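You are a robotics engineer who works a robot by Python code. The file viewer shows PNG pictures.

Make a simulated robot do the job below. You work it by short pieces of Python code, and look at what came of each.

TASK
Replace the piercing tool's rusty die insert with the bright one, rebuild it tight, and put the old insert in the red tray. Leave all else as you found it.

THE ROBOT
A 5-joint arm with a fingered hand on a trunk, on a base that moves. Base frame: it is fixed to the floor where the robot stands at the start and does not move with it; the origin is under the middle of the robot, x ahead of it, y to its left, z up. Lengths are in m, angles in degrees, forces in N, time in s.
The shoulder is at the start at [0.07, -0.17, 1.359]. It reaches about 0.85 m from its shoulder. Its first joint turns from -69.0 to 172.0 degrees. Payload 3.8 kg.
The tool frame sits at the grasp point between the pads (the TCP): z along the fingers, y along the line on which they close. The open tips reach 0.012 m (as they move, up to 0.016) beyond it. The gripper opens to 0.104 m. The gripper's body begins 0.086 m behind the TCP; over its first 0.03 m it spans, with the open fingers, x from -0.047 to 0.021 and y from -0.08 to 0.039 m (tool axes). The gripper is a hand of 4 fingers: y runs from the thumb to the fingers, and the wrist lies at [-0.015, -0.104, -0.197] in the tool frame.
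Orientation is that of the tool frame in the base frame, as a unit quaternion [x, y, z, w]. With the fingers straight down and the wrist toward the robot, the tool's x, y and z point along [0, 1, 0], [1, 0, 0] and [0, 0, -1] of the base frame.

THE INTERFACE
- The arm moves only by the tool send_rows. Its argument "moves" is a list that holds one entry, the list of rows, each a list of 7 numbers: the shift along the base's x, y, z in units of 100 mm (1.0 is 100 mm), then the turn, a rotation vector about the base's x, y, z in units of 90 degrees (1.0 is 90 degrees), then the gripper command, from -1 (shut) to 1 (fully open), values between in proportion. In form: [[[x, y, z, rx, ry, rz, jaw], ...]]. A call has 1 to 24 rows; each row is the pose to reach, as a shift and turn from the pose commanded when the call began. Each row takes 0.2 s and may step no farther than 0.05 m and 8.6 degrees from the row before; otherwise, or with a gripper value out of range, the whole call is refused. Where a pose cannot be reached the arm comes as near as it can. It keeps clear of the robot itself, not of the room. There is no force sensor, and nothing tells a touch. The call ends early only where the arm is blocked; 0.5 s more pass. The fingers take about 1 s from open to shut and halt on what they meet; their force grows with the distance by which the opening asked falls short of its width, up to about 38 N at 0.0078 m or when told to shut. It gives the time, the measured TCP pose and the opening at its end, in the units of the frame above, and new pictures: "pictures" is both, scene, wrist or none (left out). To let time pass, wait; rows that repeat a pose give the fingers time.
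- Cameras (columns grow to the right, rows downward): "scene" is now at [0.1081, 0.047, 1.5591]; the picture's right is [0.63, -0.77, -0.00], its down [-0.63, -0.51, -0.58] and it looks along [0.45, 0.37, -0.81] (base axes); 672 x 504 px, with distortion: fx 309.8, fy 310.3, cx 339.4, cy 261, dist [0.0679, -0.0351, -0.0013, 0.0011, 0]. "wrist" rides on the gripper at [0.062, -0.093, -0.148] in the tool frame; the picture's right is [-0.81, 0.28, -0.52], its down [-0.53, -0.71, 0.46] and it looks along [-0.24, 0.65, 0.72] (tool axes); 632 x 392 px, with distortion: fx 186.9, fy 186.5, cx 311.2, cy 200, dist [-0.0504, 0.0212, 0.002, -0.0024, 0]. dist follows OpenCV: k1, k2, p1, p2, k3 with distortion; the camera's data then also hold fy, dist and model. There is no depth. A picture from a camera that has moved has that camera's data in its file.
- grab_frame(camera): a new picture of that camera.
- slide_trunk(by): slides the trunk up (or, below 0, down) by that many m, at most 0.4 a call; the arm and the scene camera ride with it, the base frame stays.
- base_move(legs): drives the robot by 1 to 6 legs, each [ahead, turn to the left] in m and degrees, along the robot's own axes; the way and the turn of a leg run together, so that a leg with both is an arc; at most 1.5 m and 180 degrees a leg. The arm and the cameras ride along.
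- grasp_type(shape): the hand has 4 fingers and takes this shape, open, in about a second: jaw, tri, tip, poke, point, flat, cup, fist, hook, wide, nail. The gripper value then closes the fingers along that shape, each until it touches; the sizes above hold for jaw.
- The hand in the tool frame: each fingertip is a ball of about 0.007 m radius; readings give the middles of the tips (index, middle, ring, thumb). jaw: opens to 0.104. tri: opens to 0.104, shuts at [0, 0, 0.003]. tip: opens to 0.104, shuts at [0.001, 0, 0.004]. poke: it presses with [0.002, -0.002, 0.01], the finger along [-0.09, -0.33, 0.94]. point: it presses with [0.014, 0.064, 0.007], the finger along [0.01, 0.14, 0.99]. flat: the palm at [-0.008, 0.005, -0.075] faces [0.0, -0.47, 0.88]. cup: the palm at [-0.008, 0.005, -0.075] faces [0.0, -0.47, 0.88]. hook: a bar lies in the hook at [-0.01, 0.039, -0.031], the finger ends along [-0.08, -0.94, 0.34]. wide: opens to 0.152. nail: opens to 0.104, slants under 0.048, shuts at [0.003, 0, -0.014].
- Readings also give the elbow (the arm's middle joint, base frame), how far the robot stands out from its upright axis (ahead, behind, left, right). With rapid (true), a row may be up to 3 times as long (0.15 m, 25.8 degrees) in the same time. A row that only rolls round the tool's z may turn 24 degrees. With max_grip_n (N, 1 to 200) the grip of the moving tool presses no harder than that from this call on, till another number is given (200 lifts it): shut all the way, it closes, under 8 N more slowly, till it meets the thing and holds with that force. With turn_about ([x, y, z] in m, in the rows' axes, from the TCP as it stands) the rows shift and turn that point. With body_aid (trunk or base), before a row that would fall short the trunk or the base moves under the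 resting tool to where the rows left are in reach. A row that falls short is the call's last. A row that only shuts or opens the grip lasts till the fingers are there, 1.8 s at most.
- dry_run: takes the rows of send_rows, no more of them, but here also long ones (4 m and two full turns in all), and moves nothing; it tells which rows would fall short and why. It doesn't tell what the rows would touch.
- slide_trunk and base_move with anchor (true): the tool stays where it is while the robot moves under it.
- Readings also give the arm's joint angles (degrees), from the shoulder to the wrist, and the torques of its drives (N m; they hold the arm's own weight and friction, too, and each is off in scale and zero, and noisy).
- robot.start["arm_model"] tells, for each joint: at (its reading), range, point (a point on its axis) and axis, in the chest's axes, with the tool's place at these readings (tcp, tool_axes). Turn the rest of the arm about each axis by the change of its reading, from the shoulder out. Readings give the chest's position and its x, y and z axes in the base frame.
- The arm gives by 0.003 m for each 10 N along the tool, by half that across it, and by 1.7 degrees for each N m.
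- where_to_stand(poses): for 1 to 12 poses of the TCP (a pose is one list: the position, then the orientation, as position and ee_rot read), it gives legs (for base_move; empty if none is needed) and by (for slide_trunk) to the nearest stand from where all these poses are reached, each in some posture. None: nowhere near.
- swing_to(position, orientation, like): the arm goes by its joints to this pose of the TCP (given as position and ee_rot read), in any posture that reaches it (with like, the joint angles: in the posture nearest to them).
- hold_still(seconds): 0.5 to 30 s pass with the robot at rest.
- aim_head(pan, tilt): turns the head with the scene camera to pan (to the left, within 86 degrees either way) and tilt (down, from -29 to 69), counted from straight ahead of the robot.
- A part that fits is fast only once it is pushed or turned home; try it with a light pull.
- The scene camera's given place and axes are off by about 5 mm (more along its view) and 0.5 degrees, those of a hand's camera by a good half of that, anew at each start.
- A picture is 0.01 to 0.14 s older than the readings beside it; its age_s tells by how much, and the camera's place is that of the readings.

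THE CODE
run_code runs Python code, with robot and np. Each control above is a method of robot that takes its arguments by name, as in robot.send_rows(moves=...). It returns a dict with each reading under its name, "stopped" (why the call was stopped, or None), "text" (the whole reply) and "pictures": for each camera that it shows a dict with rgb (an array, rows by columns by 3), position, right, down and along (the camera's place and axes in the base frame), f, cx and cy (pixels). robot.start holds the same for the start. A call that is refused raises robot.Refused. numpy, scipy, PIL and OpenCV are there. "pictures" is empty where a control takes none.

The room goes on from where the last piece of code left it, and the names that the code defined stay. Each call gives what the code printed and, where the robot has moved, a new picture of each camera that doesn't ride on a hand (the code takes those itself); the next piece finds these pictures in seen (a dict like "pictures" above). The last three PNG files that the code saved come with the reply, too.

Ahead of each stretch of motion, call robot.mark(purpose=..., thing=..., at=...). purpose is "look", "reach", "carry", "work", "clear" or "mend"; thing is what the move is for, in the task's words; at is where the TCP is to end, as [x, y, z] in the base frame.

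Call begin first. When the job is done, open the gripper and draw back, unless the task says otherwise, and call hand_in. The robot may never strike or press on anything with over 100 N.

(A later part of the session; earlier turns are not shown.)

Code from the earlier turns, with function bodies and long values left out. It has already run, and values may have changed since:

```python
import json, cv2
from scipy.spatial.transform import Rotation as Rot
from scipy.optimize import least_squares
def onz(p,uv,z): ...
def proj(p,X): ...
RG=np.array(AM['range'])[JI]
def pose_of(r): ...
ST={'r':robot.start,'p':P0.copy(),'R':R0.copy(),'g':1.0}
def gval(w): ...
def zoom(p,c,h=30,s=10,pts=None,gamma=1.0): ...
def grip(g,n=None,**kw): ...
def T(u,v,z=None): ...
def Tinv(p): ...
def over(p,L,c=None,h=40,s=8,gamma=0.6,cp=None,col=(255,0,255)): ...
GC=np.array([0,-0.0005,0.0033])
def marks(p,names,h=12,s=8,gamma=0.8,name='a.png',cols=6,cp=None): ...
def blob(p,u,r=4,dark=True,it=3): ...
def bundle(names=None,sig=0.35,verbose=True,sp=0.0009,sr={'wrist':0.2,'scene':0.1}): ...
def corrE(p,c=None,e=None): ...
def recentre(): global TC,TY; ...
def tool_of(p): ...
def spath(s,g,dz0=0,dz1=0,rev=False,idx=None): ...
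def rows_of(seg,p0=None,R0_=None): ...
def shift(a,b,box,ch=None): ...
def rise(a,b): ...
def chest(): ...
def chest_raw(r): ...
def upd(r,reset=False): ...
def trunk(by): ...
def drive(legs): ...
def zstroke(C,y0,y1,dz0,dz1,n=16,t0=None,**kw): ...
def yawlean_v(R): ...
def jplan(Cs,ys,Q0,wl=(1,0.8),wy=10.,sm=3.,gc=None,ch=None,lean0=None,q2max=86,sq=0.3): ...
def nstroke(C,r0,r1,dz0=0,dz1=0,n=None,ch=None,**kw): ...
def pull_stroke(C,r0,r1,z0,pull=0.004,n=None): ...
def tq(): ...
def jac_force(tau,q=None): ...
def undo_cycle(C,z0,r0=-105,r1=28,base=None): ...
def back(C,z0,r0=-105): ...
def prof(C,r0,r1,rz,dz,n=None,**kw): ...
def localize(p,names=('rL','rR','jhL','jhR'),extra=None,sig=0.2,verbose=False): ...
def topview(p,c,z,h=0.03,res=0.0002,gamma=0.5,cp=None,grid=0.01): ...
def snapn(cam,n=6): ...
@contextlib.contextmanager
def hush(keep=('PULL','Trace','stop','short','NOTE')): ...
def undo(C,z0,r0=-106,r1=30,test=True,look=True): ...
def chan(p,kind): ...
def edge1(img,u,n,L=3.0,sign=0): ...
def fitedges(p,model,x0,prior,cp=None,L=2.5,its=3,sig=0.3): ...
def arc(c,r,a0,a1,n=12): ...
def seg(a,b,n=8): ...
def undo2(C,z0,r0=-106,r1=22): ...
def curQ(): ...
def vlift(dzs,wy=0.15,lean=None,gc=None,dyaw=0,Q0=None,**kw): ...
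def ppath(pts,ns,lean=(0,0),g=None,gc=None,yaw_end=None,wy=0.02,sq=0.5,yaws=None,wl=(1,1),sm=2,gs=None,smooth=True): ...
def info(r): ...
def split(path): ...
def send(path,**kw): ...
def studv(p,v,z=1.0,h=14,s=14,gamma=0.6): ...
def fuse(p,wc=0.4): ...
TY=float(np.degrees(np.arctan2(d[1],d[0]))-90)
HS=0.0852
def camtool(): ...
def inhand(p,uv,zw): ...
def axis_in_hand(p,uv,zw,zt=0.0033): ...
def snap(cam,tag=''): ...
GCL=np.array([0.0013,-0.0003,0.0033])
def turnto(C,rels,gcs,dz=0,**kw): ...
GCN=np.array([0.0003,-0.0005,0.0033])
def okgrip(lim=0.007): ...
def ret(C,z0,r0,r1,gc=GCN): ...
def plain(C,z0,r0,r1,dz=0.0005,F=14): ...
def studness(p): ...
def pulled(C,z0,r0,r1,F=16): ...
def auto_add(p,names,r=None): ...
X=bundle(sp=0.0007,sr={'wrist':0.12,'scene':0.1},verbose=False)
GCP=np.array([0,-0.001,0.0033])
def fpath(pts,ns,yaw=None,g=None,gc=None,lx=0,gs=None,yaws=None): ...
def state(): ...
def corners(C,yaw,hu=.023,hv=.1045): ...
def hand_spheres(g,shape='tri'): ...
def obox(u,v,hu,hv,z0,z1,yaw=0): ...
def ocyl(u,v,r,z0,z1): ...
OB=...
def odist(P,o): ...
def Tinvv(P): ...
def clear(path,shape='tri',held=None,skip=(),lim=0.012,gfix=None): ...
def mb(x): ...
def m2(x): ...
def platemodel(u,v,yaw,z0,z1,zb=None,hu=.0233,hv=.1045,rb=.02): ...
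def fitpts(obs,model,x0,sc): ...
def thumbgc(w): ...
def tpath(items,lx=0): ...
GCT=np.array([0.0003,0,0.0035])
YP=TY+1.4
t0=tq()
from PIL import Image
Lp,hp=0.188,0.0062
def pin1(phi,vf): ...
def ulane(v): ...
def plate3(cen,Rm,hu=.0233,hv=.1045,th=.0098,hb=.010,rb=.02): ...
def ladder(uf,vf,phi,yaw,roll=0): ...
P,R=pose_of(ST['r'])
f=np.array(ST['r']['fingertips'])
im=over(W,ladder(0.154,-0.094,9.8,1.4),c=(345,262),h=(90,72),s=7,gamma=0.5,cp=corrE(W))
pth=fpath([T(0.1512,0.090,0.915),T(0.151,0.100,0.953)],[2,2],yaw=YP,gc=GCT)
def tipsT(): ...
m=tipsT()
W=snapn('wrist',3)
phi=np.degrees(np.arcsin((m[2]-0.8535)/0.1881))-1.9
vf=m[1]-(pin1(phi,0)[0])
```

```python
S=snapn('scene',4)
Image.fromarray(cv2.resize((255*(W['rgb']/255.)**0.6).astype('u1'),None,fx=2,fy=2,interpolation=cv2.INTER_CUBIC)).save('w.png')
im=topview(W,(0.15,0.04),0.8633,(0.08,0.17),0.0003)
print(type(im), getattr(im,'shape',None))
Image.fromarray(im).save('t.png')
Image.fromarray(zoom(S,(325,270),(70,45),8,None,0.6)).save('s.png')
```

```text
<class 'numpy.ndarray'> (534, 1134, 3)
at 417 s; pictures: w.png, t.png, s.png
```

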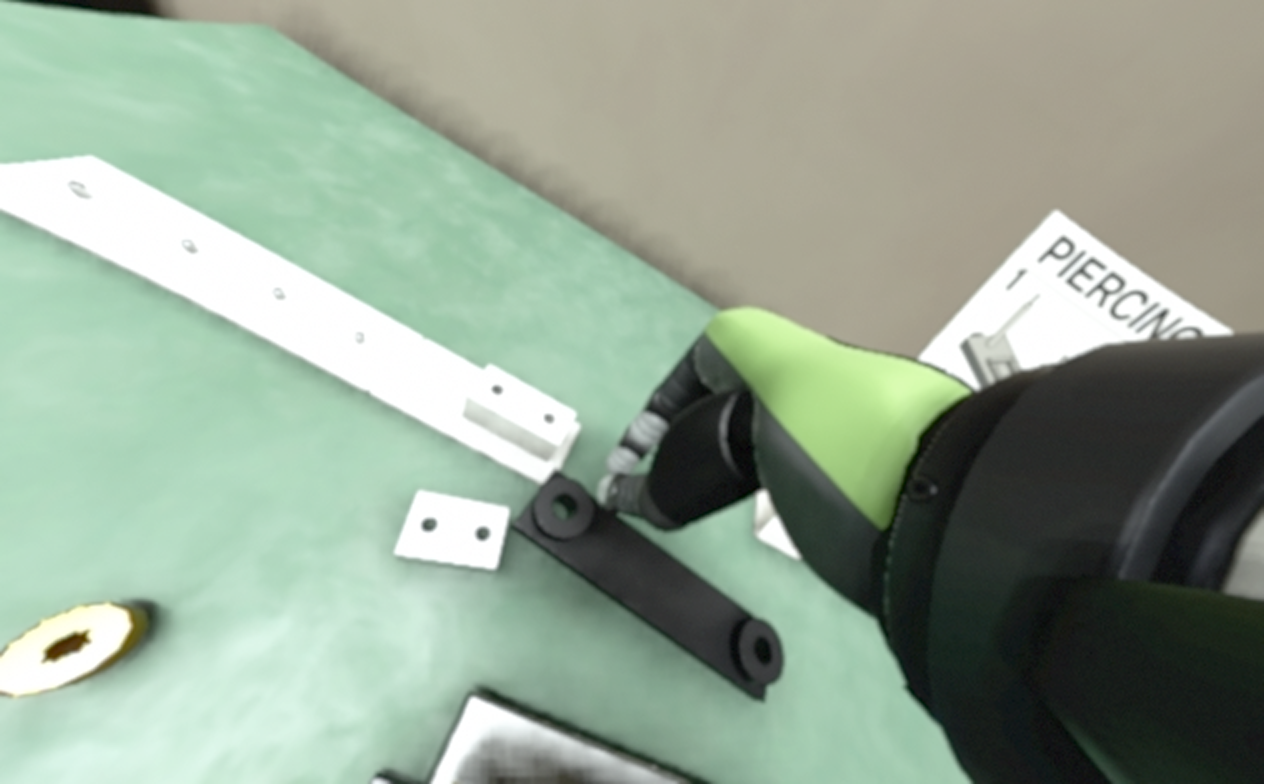

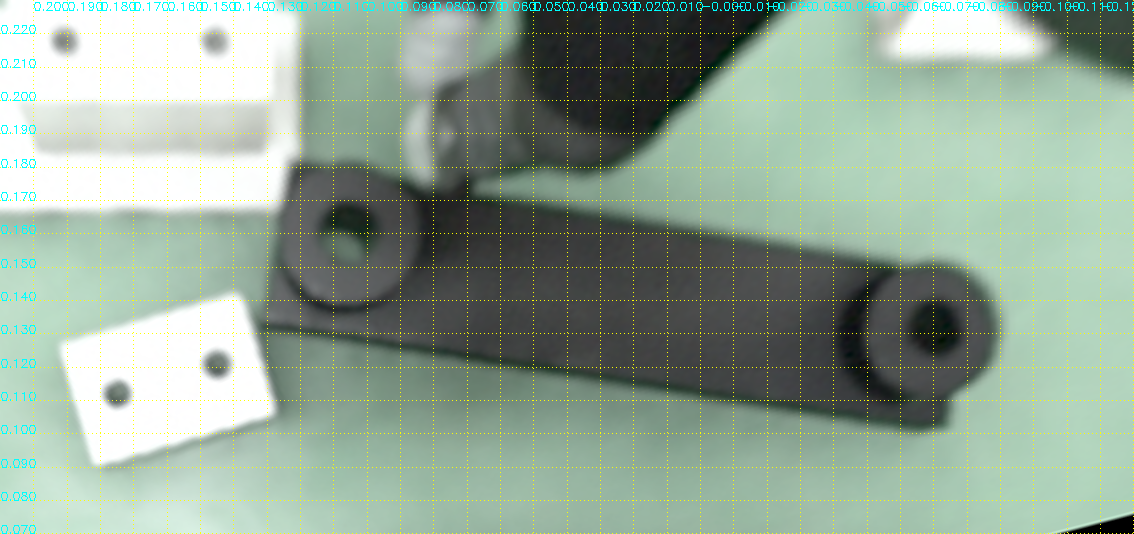

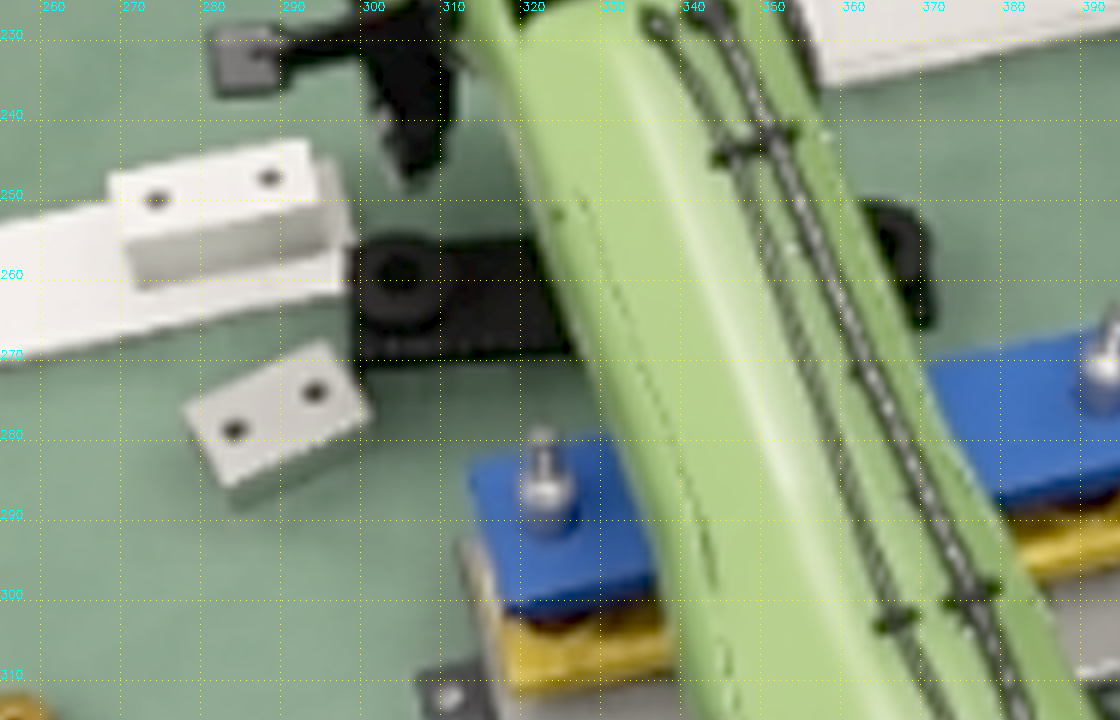

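```python
print(RG); print(ST['r']['elbow'] if 'elbow' in ST['r'] else ST['r'].keys())
print({k:Tinv(X[k]).round(4) for k in X if k.startswith('j') or k in('rL','rR')})
print(GC,GCN,GCL,GCP,GCT)
cp=corrE(W)
for n,uv,z in [('nearleft',(256,262.3),.8633),('farleft',(277.3,235),.8633),('nearright',(381.5,349),.8633)]:
    print(n,Tinv(onz(cp,uv,z)).round(4))
im1=over(W,plate3(T(0.138,0.027,0.8535),Rot.from_euler('z',TY-8.7,degrees=True).as_matrix()),c=(322,290),h=(80,65),s=8,gamma=0.5,cp=cp)
Image.fromarray(im1).save('w.png')
```

```text
[[ -66.  170.]
 [ -23.  147.]
 [   2.  144.]
 [-115.  115.]
 [-172.  172.]]
[0.2374, 0.3021, 1.0886]
{'rL': array([0.1997, 0.185 , 0.8914]), 'rR': array([0.1996, 0.1451, 0.8914]), 'jhL': array([0.1096, 0.1737, 0.8735]), 'jhR': array([0.1181, 0.145 , 0.8734]), 'j1': array([0.1238, 0.1903, 0.8738]), 'j4': array([0.0877, 0.1802, 0.8738]), 'j2': array([0.1391, 0.138 , 0.8729]), 'j3': array([0.1046, 0.1271, 0.871 ])}
[ 0.     -0.0005  0.0033] [ 0.0003 -0.0005  0.0033] [ 0.0013 -0.0003  0.0033] [ 0.     -0.001   0.0033] [0.0003 0.     0.0035]
nearleft [0.1332 0.1309 0.8633]
farleft [0.181  0.1225 0.8633]
nearright [ 0.1034 -0.0738  0.8633]
at 417 s; pictures: w.png
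```

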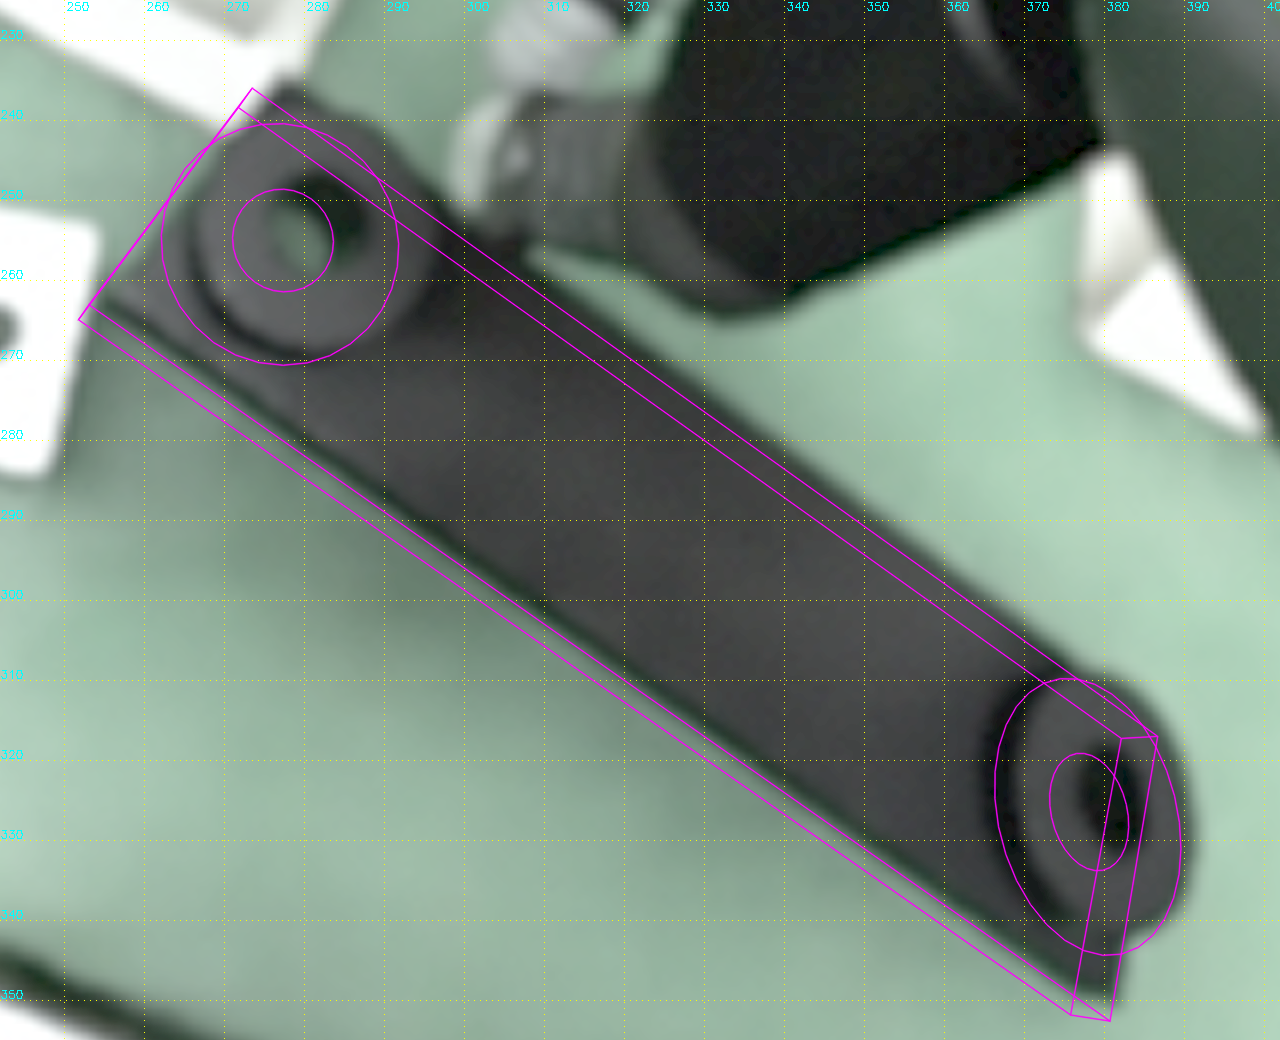

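```python
def pR(yaw,phi=0,roll=0): return Rot.from_euler('z',TY+yaw,degrees=True).as_matrix()@Rot.from_euler('x',phi,degrees=True).as_matrix()@Rot.from_euler('y',roll,degrees=True).as_matrix()
pts={'hL':((281.0,252.7),(0,HS,.0198)),'hR':((380.6,325.3),(0,-HS,.0198)),'nr':((381.3,349.3),(-.0233,-.1045,.0098)),'fl':((277.3,234.3),(.0233,.1045,.0098)),'nl':((255.3,262.0),(-.0233,.1045,.0098))}
def f(x): return np.r_[np.concatenate([proj(cp,T(x[0],x[1],0.8535)+pR(x[2])@(np.array(l)*[x[3],x[4],1]))[0]-u for u,l in pts.values()]),(x[3]-1)*5,(x[4]-1)*10]
s=least_squares(f,[0.141,0.025,-8.5,1,1]); print(s.x,s.fun.round(1)); BP=s.x[:3]
Image.fromarray(over(W,plate3(T(*BP[:2],0.8535),pR(BP[2])),c=(322,290),h=(80,65),s=8,gamma=0.5,cp=cp)).save('w.png')
OB['black']=('b',BP[0],BP[1],0.0233,0.1045,0.85,0.8635,BP[2])
NEW=(X['jhL']+X['jhR'])/2; print(Tinv(NEW))
g0=ST['g']; ST['g']=1.
r=ppath([T(0.116,0.155,0.925),T(0.1139,0.1593,0.900),T(0.1139,0.1593,0.8640)],[3,1,2],g=gval(0.052),gc=GCP,yaw_end=TY+17.5,gs=[.7,.3,0,0,0,0]); info(r); clear(r['path'])
ST['g']=g0
```

```text
[ 0.1418  0.0244 -8.8613  1.029   0.9972] [-0.4  0.5 -0.9 -1.3  0.8  1.2 -0.5 -0.   1.  -0.4  0.1 -0. ]
[0.1138 0.1593 0.8735]
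yaw [ 1.  7. 13. 18. 20. 19. 18.] 
lean [7.2 5.6 4.1 3.  2.2 2.  2.6] end [0.42 2.52] [ 20.  -9.  72. -56. -10.] rot 5.8 step 0.025
clearances mm: {'table/finger': (np.float64(2.2), 5), 'table/thumb': (np.float64(4.0), 5), 'new/thumb': (np.float64(7.0), 5), 'new/finger': (np.float64(8.7), 5), 'rack/finger': (np.float64(11.9), 5)}
at 417 s; pictures: w.png
```

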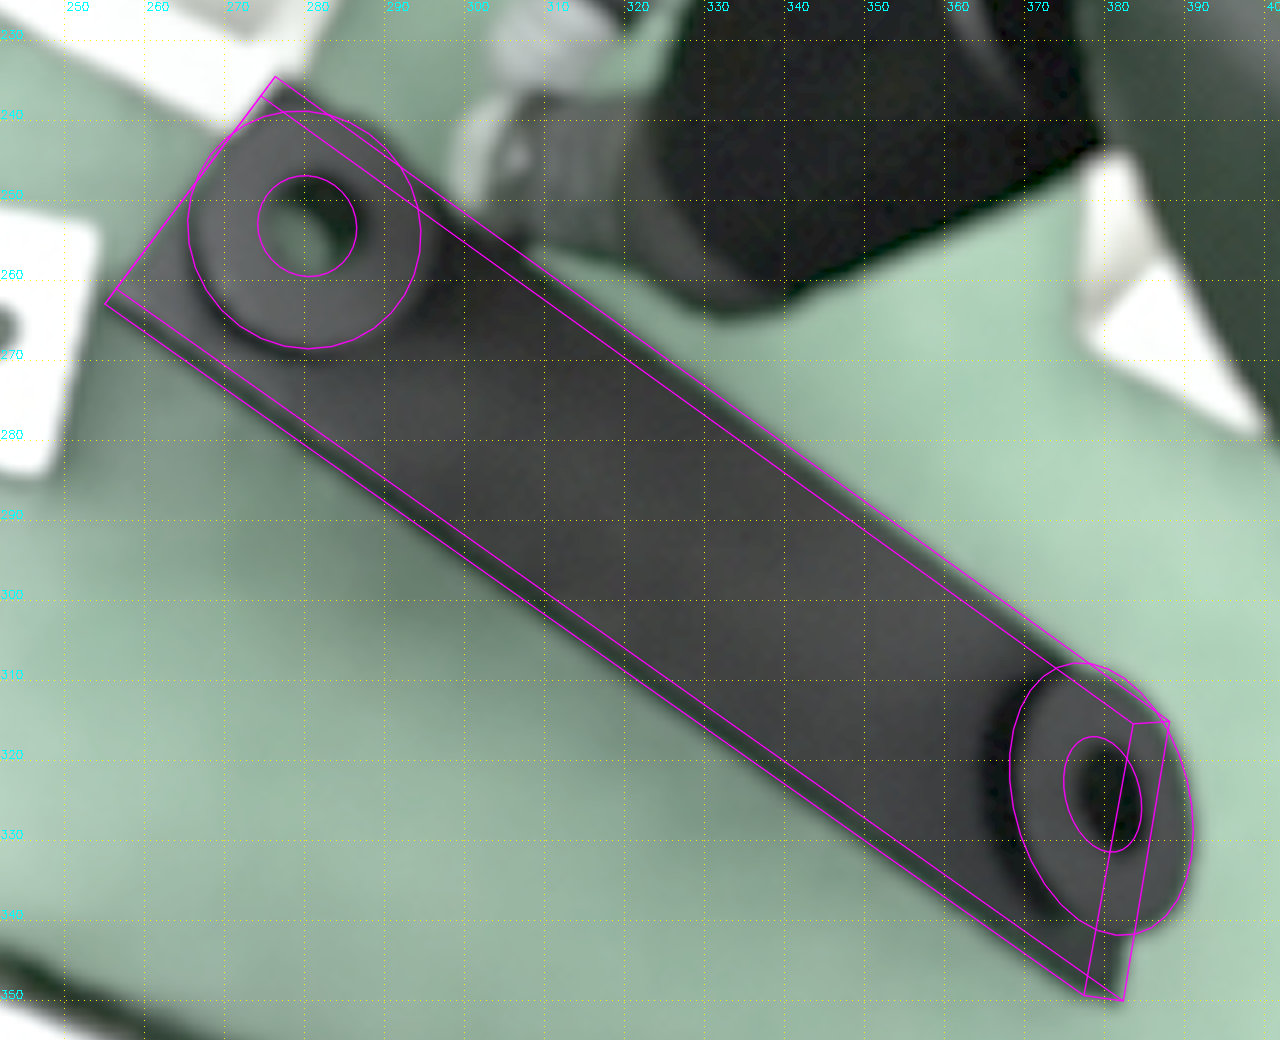

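```python
FY=-5.
def FF(a,b,z):
    c,s_=np.cos(np.radians(FY)),np.sin(np.radians(FY)); return T(0.165+a*c-b*s_,0.004+a*s_+b*c,z)
print(Tinv(FF(0.046,0.052,0.864)))
fpath([FF(0.046,0.052,0.864),FF(0.018,0,0.88),FF(0.03,0,0.86),FF(-0.05,0,0.88)],[1,1,1,1],yaws=[TY+FY]*4)
robot.mark(purpose="mend",thing="bright die insert (fetch it as a prop for the black plate)",at=T(0.1139,0.1593,0.8675).tolist())
upd(robot.grasp_type(shape='tri')); ST['g']=1.
r=ppath([T(0.116,0.155,0.925),T(0.1139,0.1593,0.900),T(0.1139,0.1593,0.8640)],[3,1,2],g=gval(0.052),gc=GCP,yaw_end=TY+17.,gs=[.7,.3,0,0,0,0]); info(r); clear(r['path'])
send(r['path'],max_grip_n=15); state(); t0=tq()
W=snapn('wrist',3)
Image.fromarray(zoom(W,(312,240),(70,55),8,None,0.7)).save('w.png')
```

```text
[0.2154 0.0518 0.864 ]
yaw [-5. -5. -5. -5.] lean [6.2 1.5 1.6 2.2] q [ 15.   5.  83. -61.  12.]
t 417.8 p [0.5816 0.4762 0.9555] yaw 17.06 lean [0.32 7.18] err [-1.   0.4 -0.9] open 0.0959 q [ 24.4  -3.   83.6 -70.8   7.3] tq [12.6   0.26  6.51  0.74  0.06] chest [-0.0409, 0.3555, 1.387] hd 21.69 stopped None
yaw [ 1.  7. 13. 18. 20. 19. 17.] 
lean [7.2 5.6 4.1 3.  2.2 2.2 2.8] end [0.36 2.83] [ 20.  -9.  72. -56. -10.] rot 5.8 step 0.025
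clearances mm: {'table/finger': (np.float64(2.1), 5), 'table/thumb': (np.float64(4.0), 5), 'new/thumb': (np.float64(7.0), 5), 'new/finger': (np.float64(8.8), 5), 'rack/finger': (np.float64(11.8), 5)}
t 419.9 p [0.53   0.5255 0.8685] yaw 32.89 lean [0.71 2.74] err [-1.7  1.4  1.2] open 0.0509 q [ 20.2  -9.1  71.8 -56.8  -9.8] tq [11.13 -2.15  6.7   0.59  0.1 ] chest [-0.0409, 0.3556, 1.3871] hd 21.69 stopped None
NOTE at [0.1126 0.1611 0.8652] yaw 17.4 tips [ 8.5 33.4  3.9] [-9.  32.8  5.1] [ -0.2 -32.6   2.8] give [-1.3  1.8  1.2] tq [11.13 -2.15  6.7   0.59  0.1 ]
at 420 s; pictures: scene, w.png
```

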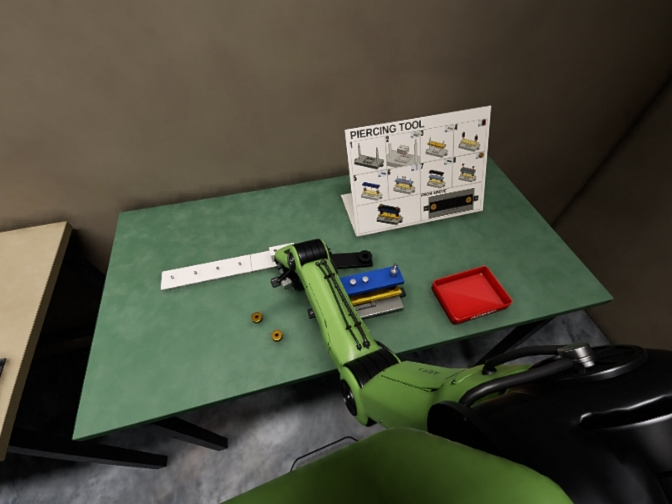

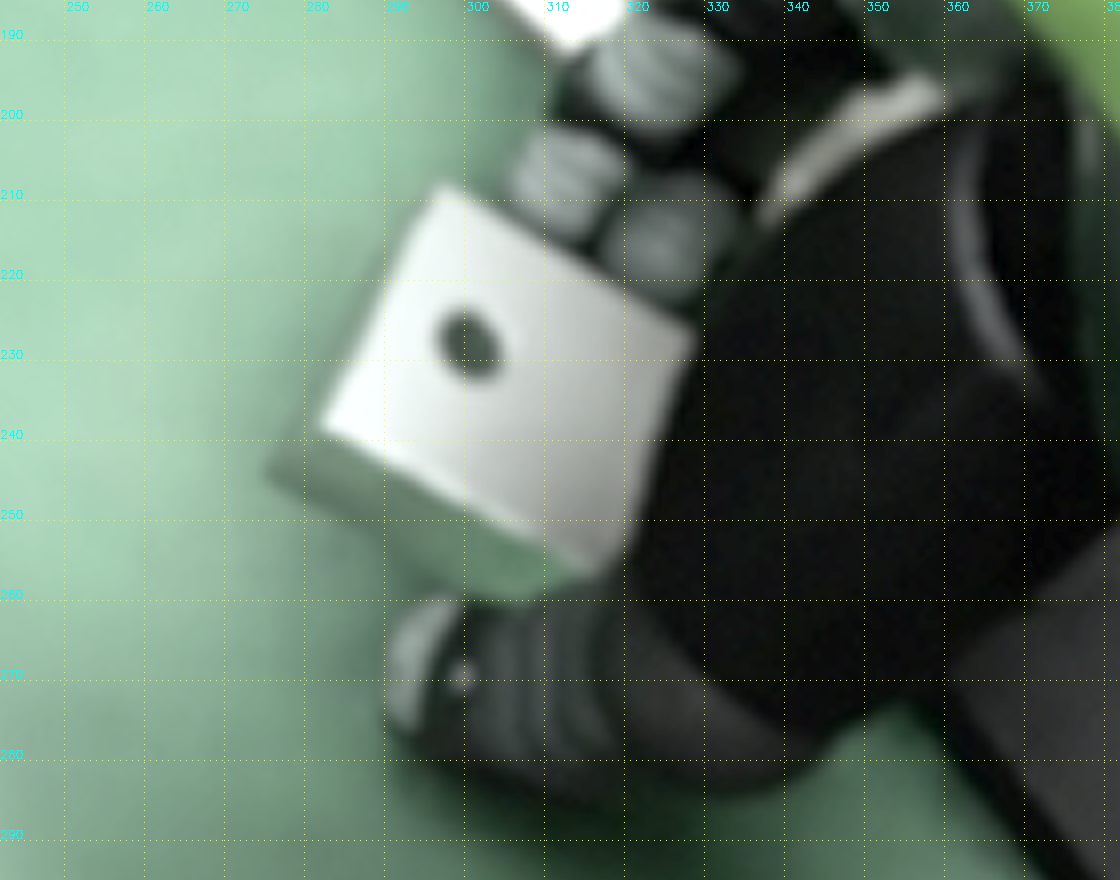

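```python
grip(-1,15); assert 0.03<ST['r']['opening']<0.038
pr=FF(0.046,0.052,0.8645)
robot.mark(purpose="mend",thing="bright die insert (set it behind the black plate as a prop)",at=(pr+[0,0,0.003]).tolist())
r=ppath([T(0.114,0.159,0.885),T(0.122,0.145,0.910),T(0.195,0.065,0.910),FF(0.046,0.052,0.888),pr],[2,1,4,1,2],lean=(0,4),gc=GCP,yaw_end=TY+FY); info(r)
held=np.array([[x,y,0.004,0.010] for x in(-.018,0,.018) for y in(-.009,.009)])
clear(r['path'],held=held,skip=('new',),gfix=gval(0.036))
send(r['path']); state(); print(ST['r']['opening'])
W=snapn('wrist',3)
Image.fromarray(zoom(W,(312,240),(90,65),6,None,0.7)).save('w.png')
```

```text
t 421.4 p [0.5303 0.5253 0.8683] yaw 32.89 lean [0.71 2.74] err [-1.4  1.2  1. ] open 0.0295 q [ 20.3  -9.1  71.8 -56.7  -9.7] tq [10.92 -1.89  6.19  0.6   0.06] chest [-0.0408, 0.3556, 1.387] hd 21.69 stopped None
[[0.0092, 0.0225, 0.0039], [-0.0086, 0.0223, 0.0042], [-0.0246, -0.0071, -0.0599], [0.0005, -0.0238, 0.0027]]
Traceback (most recent call last):
  File "code113", line 1, in <module>
    grip(-1,15); assert 0.03<ST['r']['opening']<0.038
                        ^^^^^^^^^^^^^^^^^^^^^^^^^^^^^
AssertionError
at 421 s; pictures: scene
```

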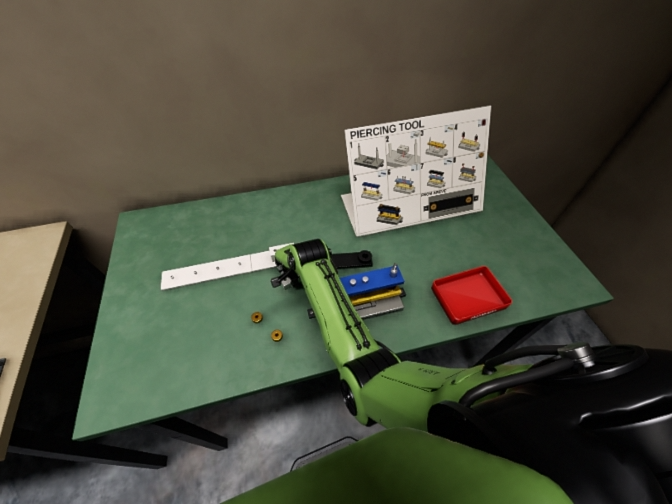

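```python
pr=FF(0.046,0.052,0.8650)
robot.mark(purpose="mend",thing="bright die insert (set it behind the black plate as a prop)",at=(pr+[0,0,0.003]).tolist())
r=ppath([T(0.114,0.159,0.885),T(0.122,0.145,0.912),T(0.195,0.065,0.912),FF(0.046,0.052,0.888),pr],[2,1,4,1,2],lean=(0,4),gc=GCP,yaw_end=TY+FY); info(r)
held=np.array([[x,y,0.004,0.010] for x in(-.018,0,.018) for y in(-.009,.009)])
clear(r['path'],held=held,skip=('new',),gfix=gval(0.036))
```

```text
yaw [17. 17. 17. 14. 11.  7.  3. -1. -3. -4. -5.] 
lean [2.8 3.  3.4 3.5 3.6 3.9 4.2 4.4 4.8 5.3 6.1] end [0.39 6.06] [ 37.   2.  44. -44.  13.] rot 3.9 step 0.034
clearances mm: {'table/HELD': (np.float64(-1.2), 9), 'table/finger': (np.float64(2.7), 9), 'table/thumb': (np.float64(5.0), 9), 'black/HELD': (np.float64(5.6), 0)}
at 421 s; pictures: none, as the robot has not moved
```

```python
send(r['path']); state(); print(ST['r']['opening'])
W=snapn('wrist',3)
Image.fromarray(zoom(W,(312,250),(110,80),5,None,0.7)).save('w.png')
```

```text
t 423.9 p [0.6579 0.4468 0.8678] yaw 10.93 lean [0.84 5.7 ] err [-0.4 -0.3 -0.5] open 0.0287 q [ 37.7   1.8  43.7 -44.9  12.2] tq [15.72  2.58  6.95  0.96  0.07] chest [-0.0398, 0.3547, 1.3857] hd 21.69 stopped None
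NOTE at [0.2148 0.0516 0.8645] yaw -4.6 tips [ 8.1 21.8  4. ] [-8.9 20.9  4.1] [  0.6 -24.3   3.4] give [-0.5 -0.2 -0.5] tq [15.72  2.58  6.95  0.96  0.07]
0.0287
at 424 s; pictures: scene, w.png
```

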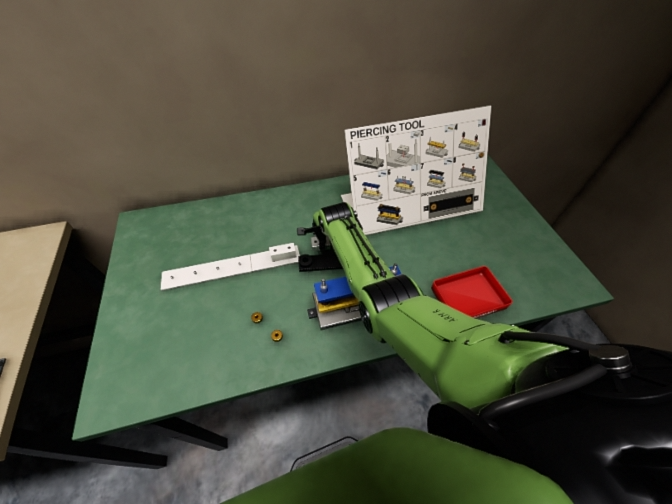

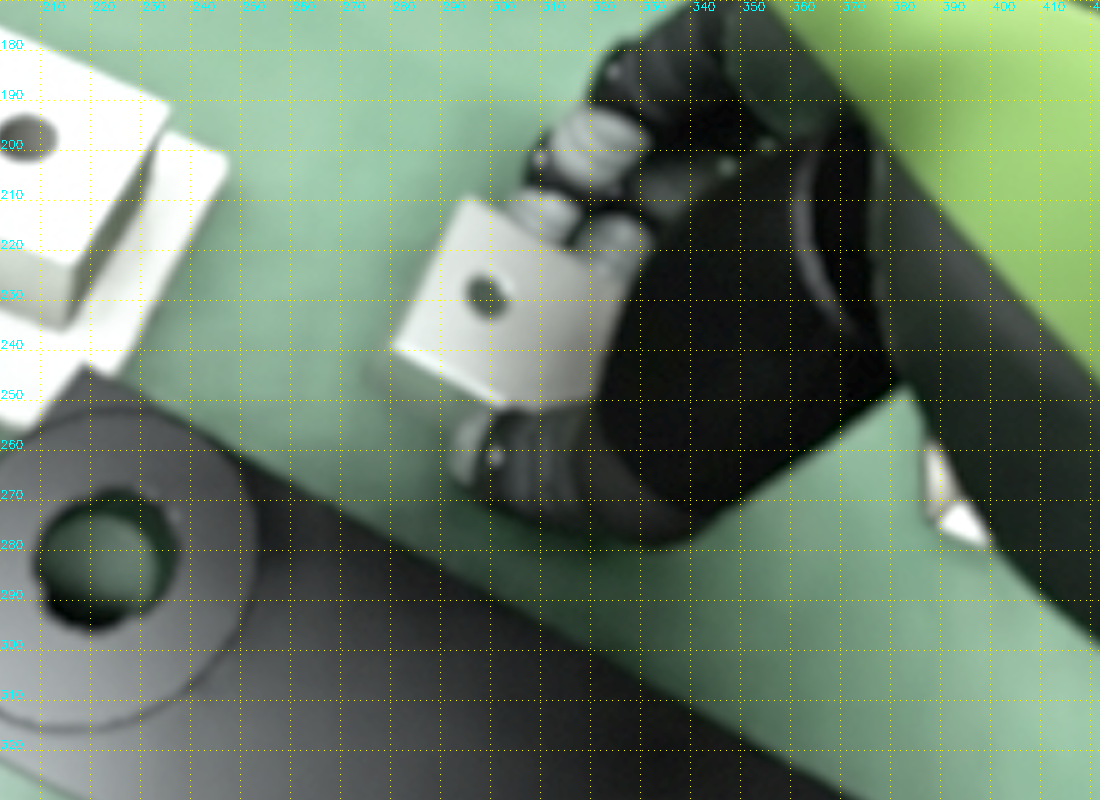

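```python
OB['new']=('b',*Tinv(FF(0.045,0.052,0))[:2],0.018,0.027,0.85,0.874,FY)
robot.mark(purpose="mend",thing="black top plate (grip its middle to prop it)",at=T(BP[0],BP[1],0.863).tolist())
grip(gval(0.046))
pth=fpath([FF(0.046,0.052,0.893),T(0.17,0.036,0.895),T(BP[0],BP[1],0.885),T(BP[0],BP[1],0.8598)],[2,2,1,2],yaws=[TY-5,TY-7,TY-8,TY-8],lx=-1.5,gs=[gval(x) for x in (.046,.05,.058,.064,.064,.064,.064)])
clear(pth)
```

```text
t 425.4 p [0.6575 0.4463 0.8675] yaw 10.93 lean [0.84 5.7 ] err [-0.8 -0.8 -0.8] open 0.0452 q [ 37.7   1.9  43.4 -44.8  12.2] tq [14.28  1.82  6.16  0.72  0.11] chest [-0.0405, 0.3557, 1.3868] hd 21.69 stopped None
[[0.008, 0.03, 0.0036], [-0.0081, 0.0303, 0.0039], [-0.0245, -0.0076, -0.0569], [0.0003, -0.0311, 0.0029]]
yaw [-5. -5. -6. -7. -8. -8. -8.] lean [6.2 6.4 6.5 6.5 6.2 6.3 6.4] q [ 19.   4.  73. -53.  16.]
clearances mm: {'table/thumb': (np.float64(-1.4), 6), 'table/finger': (np.float64(-1.4), 6), 'new/finger': (np.float64(0.4), 6), 'new/thumb': (np.float64(3.0), 0), 'black/thumb': (np.float64(7.7), 6), 'black/finger': (np.float64(9.5), 6)}
at 425 s; pictures: scene
```

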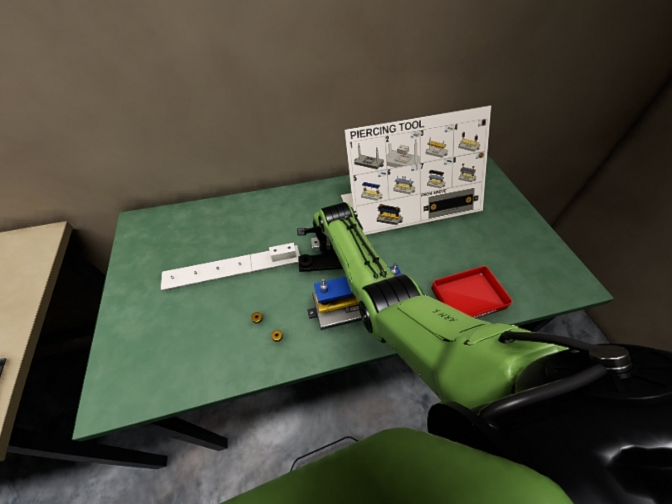

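```python
GP=(BP[0]-0.0018,BP[1]-0.003)
pth=fpath([FF(0.046,0.052,0.893),T(0.17,0.036,0.895),T(*GP,0.885),T(*GP,0.8600)],[2,2,1,2],yaws=[TY-5,TY-5,TY-5,TY-5],lx=-1.2,gs=[gval(x) for x in (.046,.05,.055,.058,.058,.058,.058)])
clear(pth); send(pth); state(); t0=tq()
W=snapn('wrist',3)
Image.fromarray(zoom(W,(312,240),(110,80),5,None,0.6)).save('w.png')
```

```text
yaw [-5. -5. -5. -5. -5. -5. -5.] lean [6.2 6.3 5.7 5.  3.7 3.8 3.9] q [ 19.   4.  73. -54.  12.]
clearances mm: {'table/finger': (np.float64(-1.0), 6), 'table/thumb': (np.float64(-0.9), 6), 'new/finger': (np.float64(2.7), 6), 'new/thumb': (np.float64(3.0), 0), 'black/finger': (np.float64(4.7), 6), 'black/thumb': (np.float64(5.9), 6)}
t 427.8 p [0.5943 0.3987 0.8636] yaw 10.77 lean [-1.01  3.81] err [0.5 0.9 0.3] open 0.0586 q [ 19.6   3.9  72.2 -54.   12.1] tq [11.58  2.74  6.12  0.63  0.07] chest [-0.0407, 0.3556, 1.3869] hd 21.69 stopped None
NOTE at [0.1408 0.0222 0.8603] yaw -4.7 tips [ 8.2 35.8  4.5] [-7.8 36.3  4.1] [ -0.6 -36.6   3.1] give [0.8 0.8 0.3] tq [11.58  2.74  6.12  0.63  0.07]
at 428 s; pictures: scene, w.png
```

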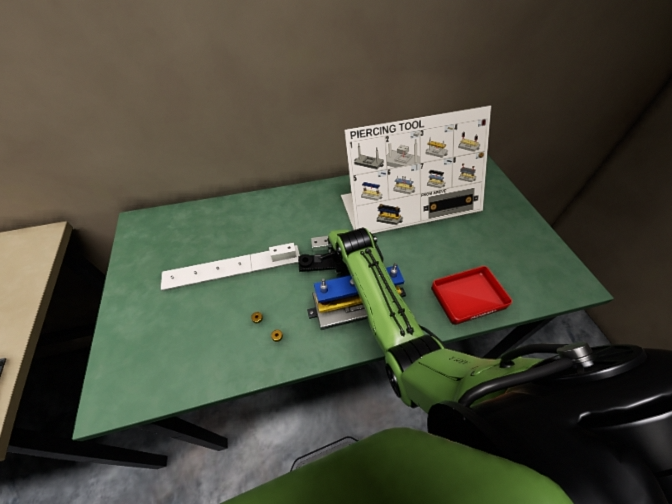

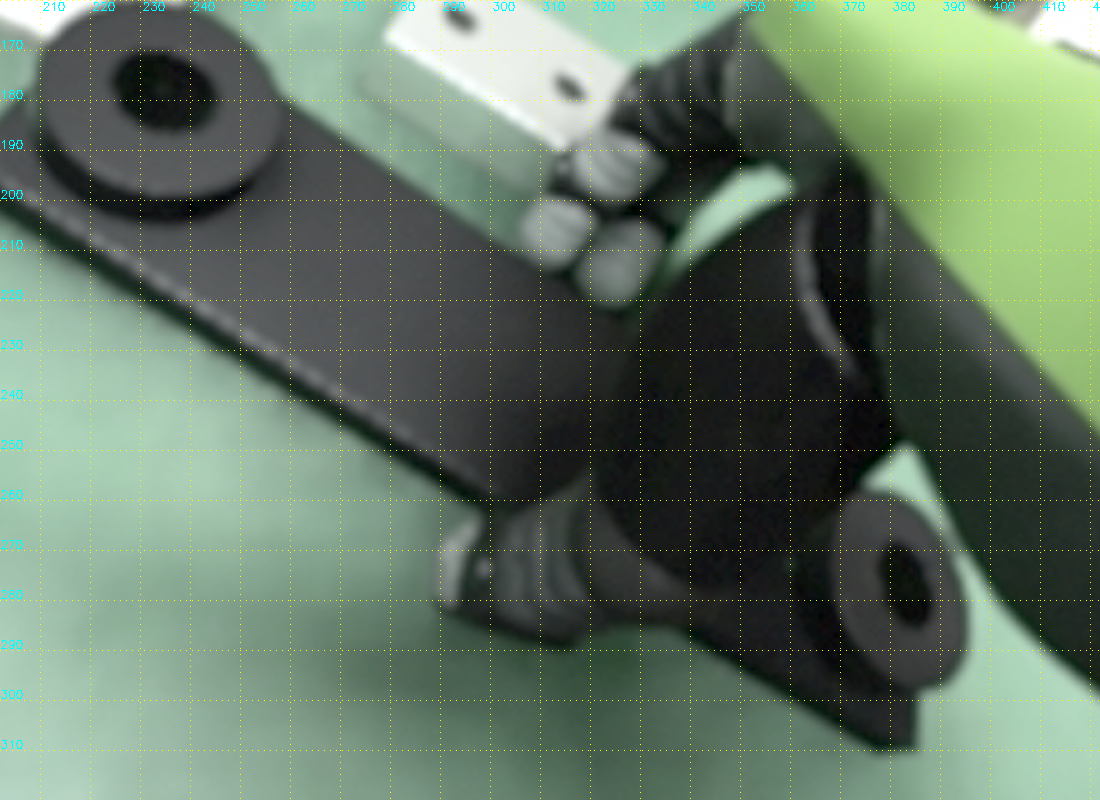

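```python
pth=fpath([T(*GP,0.8578)],[1],lx=-1.2); send(pth); state(); print(jac_force(tq()-t0))
```

```text
yaw [-5.] lean [3.9] q [ 19.   4.  72. -53.  12.]
t 428.4 p [0.5961 0.3992 0.8625] yaw 10.77 lean [-0.85  3.83] err [2.3 1.4 1.4] open 0.059 q [ 19.8   3.9  71.7 -53.7  12.1] tq [10.73  0.96  5.54  0.46  0.07] chest [-0.0409, 0.3556, 1.3869] hd 21.69 stopped None
NOTE at [0.1426 0.0222 0.8592] yaw -4.7 tips [ 8.2 35.8  4.5] [-7.8 36.3  4.1] [ -0.6 -36.6   3.1] give [2.6 0.8 1.4] tq [10.73  0.96  5.54  0.46  0.07]
[-1.0133  2.1004 -1.4978]
at 428 s; pictures: scene
```

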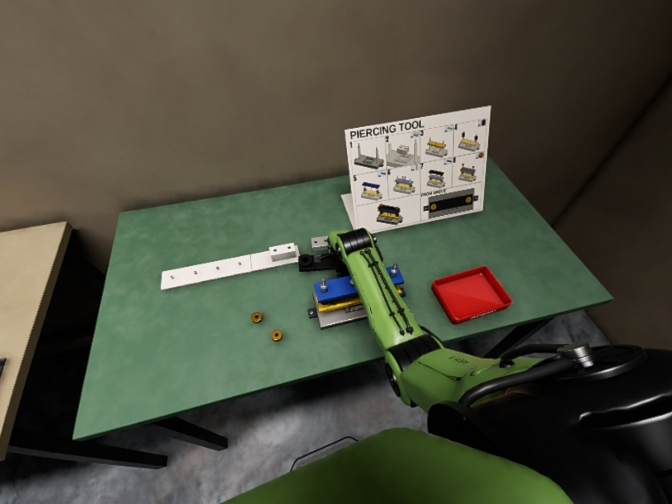

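```python
grip(-1,20); state(); print(jac_force(tq()-t0))
robot.mark(purpose="mend",thing="black top plate (lean its far edge on the insert)",at=FF(0.0175,-0.003,0.881).tolist())
pth=fpath([T(GP[0],GP[1]-0.002,0.866),T(GP[0]+0.002,GP[1]-0.012,0.8815)],[2,2],lx=-1.2); send(pth); state(); print(ST['r']['opening'],jac_force(tq()-t0))
W=snapn('wrist',3)
Image.fromarray(zoom(W,(312,240),(120,85),5,None,0.6)).save('w.png')
```

```text
t 429.1 p [0.5939 0.4012 0.8626] yaw 10.77 lean [-0.85  3.83] err [0.1 3.4 1.5] open 0.0465 q [ 19.8   3.8  71.7 -53.8  12.1] tq [10.37  1.85  5.55  0.54  0.08] chest [-0.0409, 0.3543, 1.3876] hd 21.69 stopped None
[[0.0075, 0.0297, 0.0046], [-0.0077, 0.0277, 0.004], [-0.0243, -0.0069, -0.0554], [0.0002, -0.0326, 0.0031]]
NOTE at [0.1411 0.0247 0.8593] yaw -4.7 tips [ 7.5 29.7  4.6] [-7.7 27.7  4. ] [  0.2 -32.6   3.1] give [1.1 3.3 1.5] tq [10.37  1.85  5.55  0.54  0.08]
[-0.05    1.2745 -2.0902]
yaw [-5. -5. -5. -5.] lean [3.8 3.6 3.1 2.5] q [ 19.   5.  77. -58.  12.]
t 431.0 p [0.5998 0.3881 0.8844] yaw 10.69 lean [-0.8   2.45] err [ 0.9  1.3 -0.4] open 0.0377 q [ 19.6   5.1  76.5 -58.5  11.8] tq [16.7   2.8  10.7   1.86  0.23] chest [-0.0383, 0.3538, 1.3868] hd 21.69 stopped None
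NOTE at [0.1432 0.0104 0.8811] yaw -4.8 tips [ 8.4 26.4  4.3] [-8.7 25.7  3.6] [  0.2 -31.6   2.8] give [ 1.2  1.  -0.4] tq [16.7   2.8  10.7   1.86  0.23]
0.0377 [-0.5883  0.4959 11.0862]
at 431 s; pictures: scene, w.png
```

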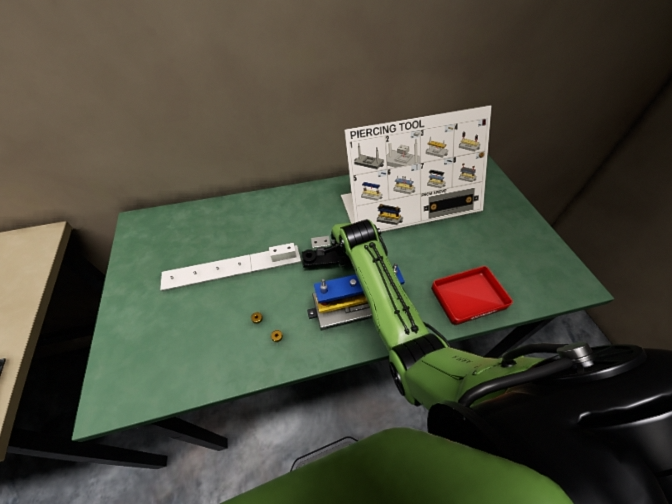

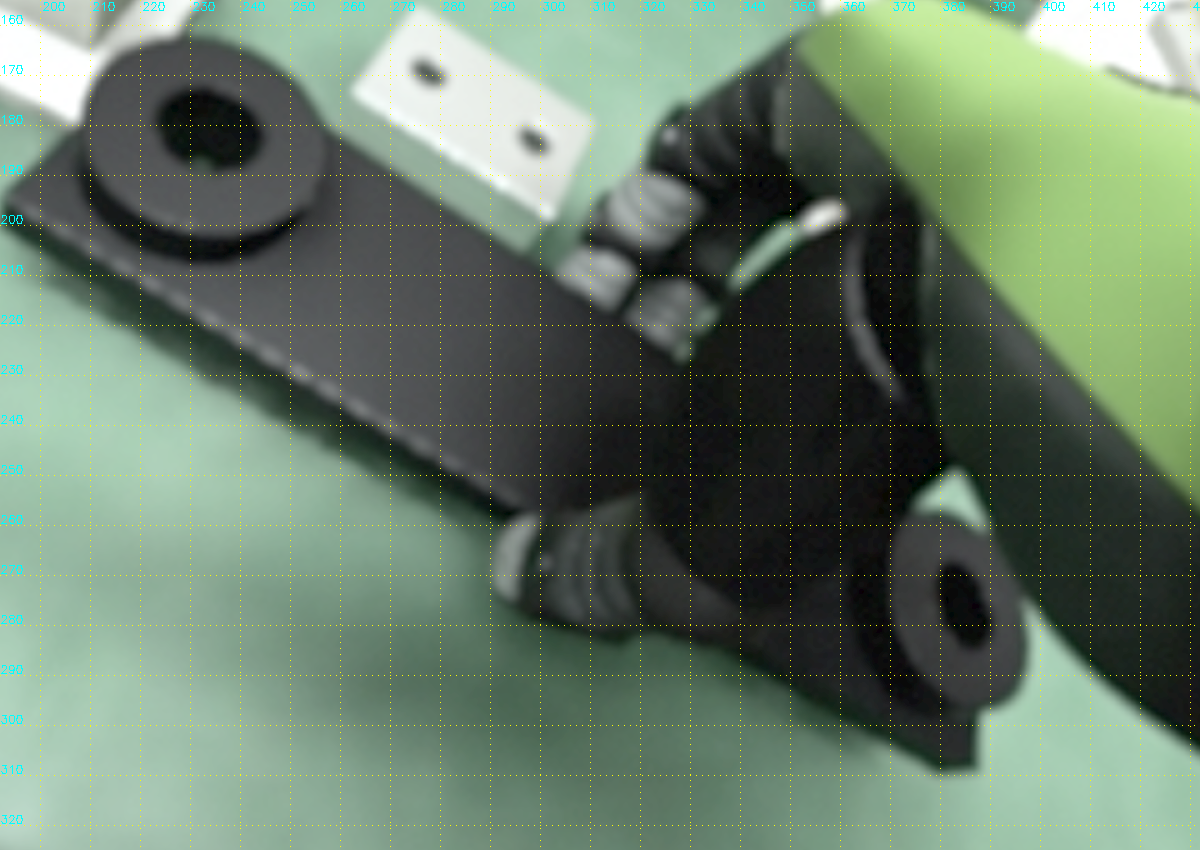

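```python
cp=corrE(W)
pts={'hL':((233.7,180.8),(0,HS,.0198)),'hR':((384.7,276.0),(0,-HS,.0198)),'nr':((387.3,308.6),(-.0233,-.1045,.0098)),'nl':((194,194.2),(-.0233,.1045,.0098)),'nrb':((379.5,309.3),(-.0233,-.1045,0)),'nlb':((192.5,198.5),(-.0233,.1045,0))}
def f(x): return np.r_[np.concatenate([proj(cp,T(*x[:3])+pR(*x[3:6])@(np.array(l)))[0]-u for u,l in pts.values()]),x[5]/3]
s=least_squares(f,[0.142,0.012,0.875,-6,0,0],x_scale=[.001]*3+[1]*3); print(s.x,s.fun.round(1)); PH=s.x
for uv in [(277.4,169.5),(298.7,183.2)]: print(Tinv(onz(cp,blob(W,np.array(uv),4,dark=True),0.8735)))
for uv in [(262,173),(302.5,198.5),(310.3,180)]: print(Tinv(onz(cp,uv,0.8735)))
Image.fromarray(over(W,plate3(T(*PH[:3]),pR(*PH[3:])),c=(295,235),h=(110,85),s=5,gamma=0.5,cp=cp)).save('w.png')
```

```text
[ 0.1419  0.0108  0.8787 -7.3163  0.5856 -2.4366] [ 0.5  0.6 -1.2  0.4  0.3  0.1 -0.9 -1.   0.8 -0.5  0.5  0.4 -0.8]
[0.214  0.066  0.8735]
[0.2109 0.0362 0.8735]
[0.1976 0.0797 0.8735]
[0.1922 0.026  0.8735]
[0.2261 0.0233 0.8735]
at 431 s; pictures: w.png
```

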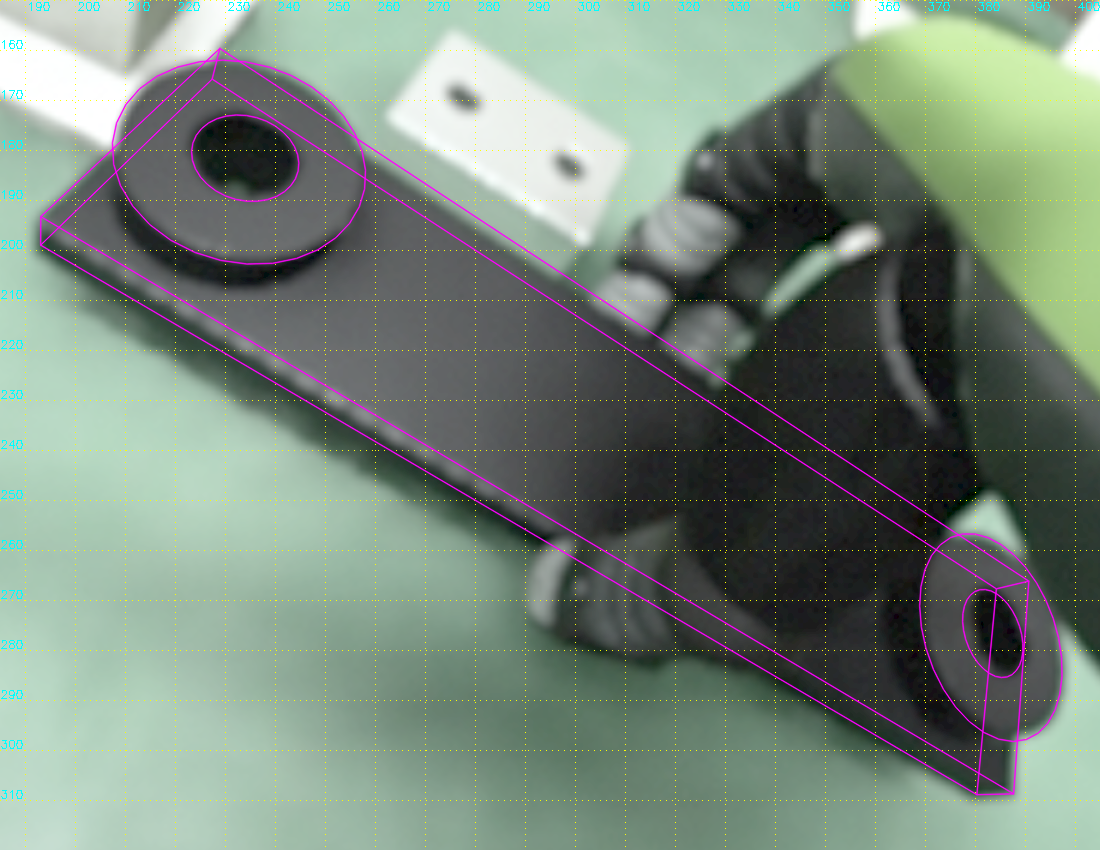

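```python
OB['new']=('b',0.2125,0.051,0.018,0.027,0.85,0.874,-5.7); del OB['black']
pth=fpath([FF(0.0135,-0.002,0.8815),FF(0.0145,-0.002,0.8755)],[4,1],yaws=[TY-3.2,TY-3.2],lx=-14)
clear(pth,gfix=gval(0.046),lim=0.02); send(pth); state(); print(ST['r']['opening'],jac_force(tq()-t0))
W=snapn('wrist',3)
Image.fromarray(zoom(W,(312,240),(120,85),5,None,0.6)).save('w.png')
```

```text
yaw [-4.5 -4.1 -3.6 -3.2 -3.2] lean [2.6 2.6 2.6 2.6 2.6] q [ 19.   6.  70. -38.  11.]
clearances mm: {'table/thumb': (np.float64(8.3), 4), 'new/finger': (np.float64(10.9), 1)}
t 432.3 p [0.6358 0.3888 0.8781] yaw 12.38 lean [-13.59   2.53] err [-0.5  0.5 -0.8] open 0.0368 q [ 18.8   5.9  70.8 -39.1  10.5] tq [17.33  4.2  10.77  2.43  0.26] chest [-0.0383, 0.3538, 1.3868] hd 21.69 stopped None
NOTE at [0.1789 0.0014 0.8747] yaw -3.1 tips [ 9.9 26.   3.7] [-8.7 25.7  3.6] [ -0.8 -32.5   3.6] give [-0.4  0.6 -0.8] tq [17.33  4.2  10.77  2.43  0.26]
0.0368 [ 1.4997 -0.5926 10.1093]
at 432 s; pictures: scene, w.png
```

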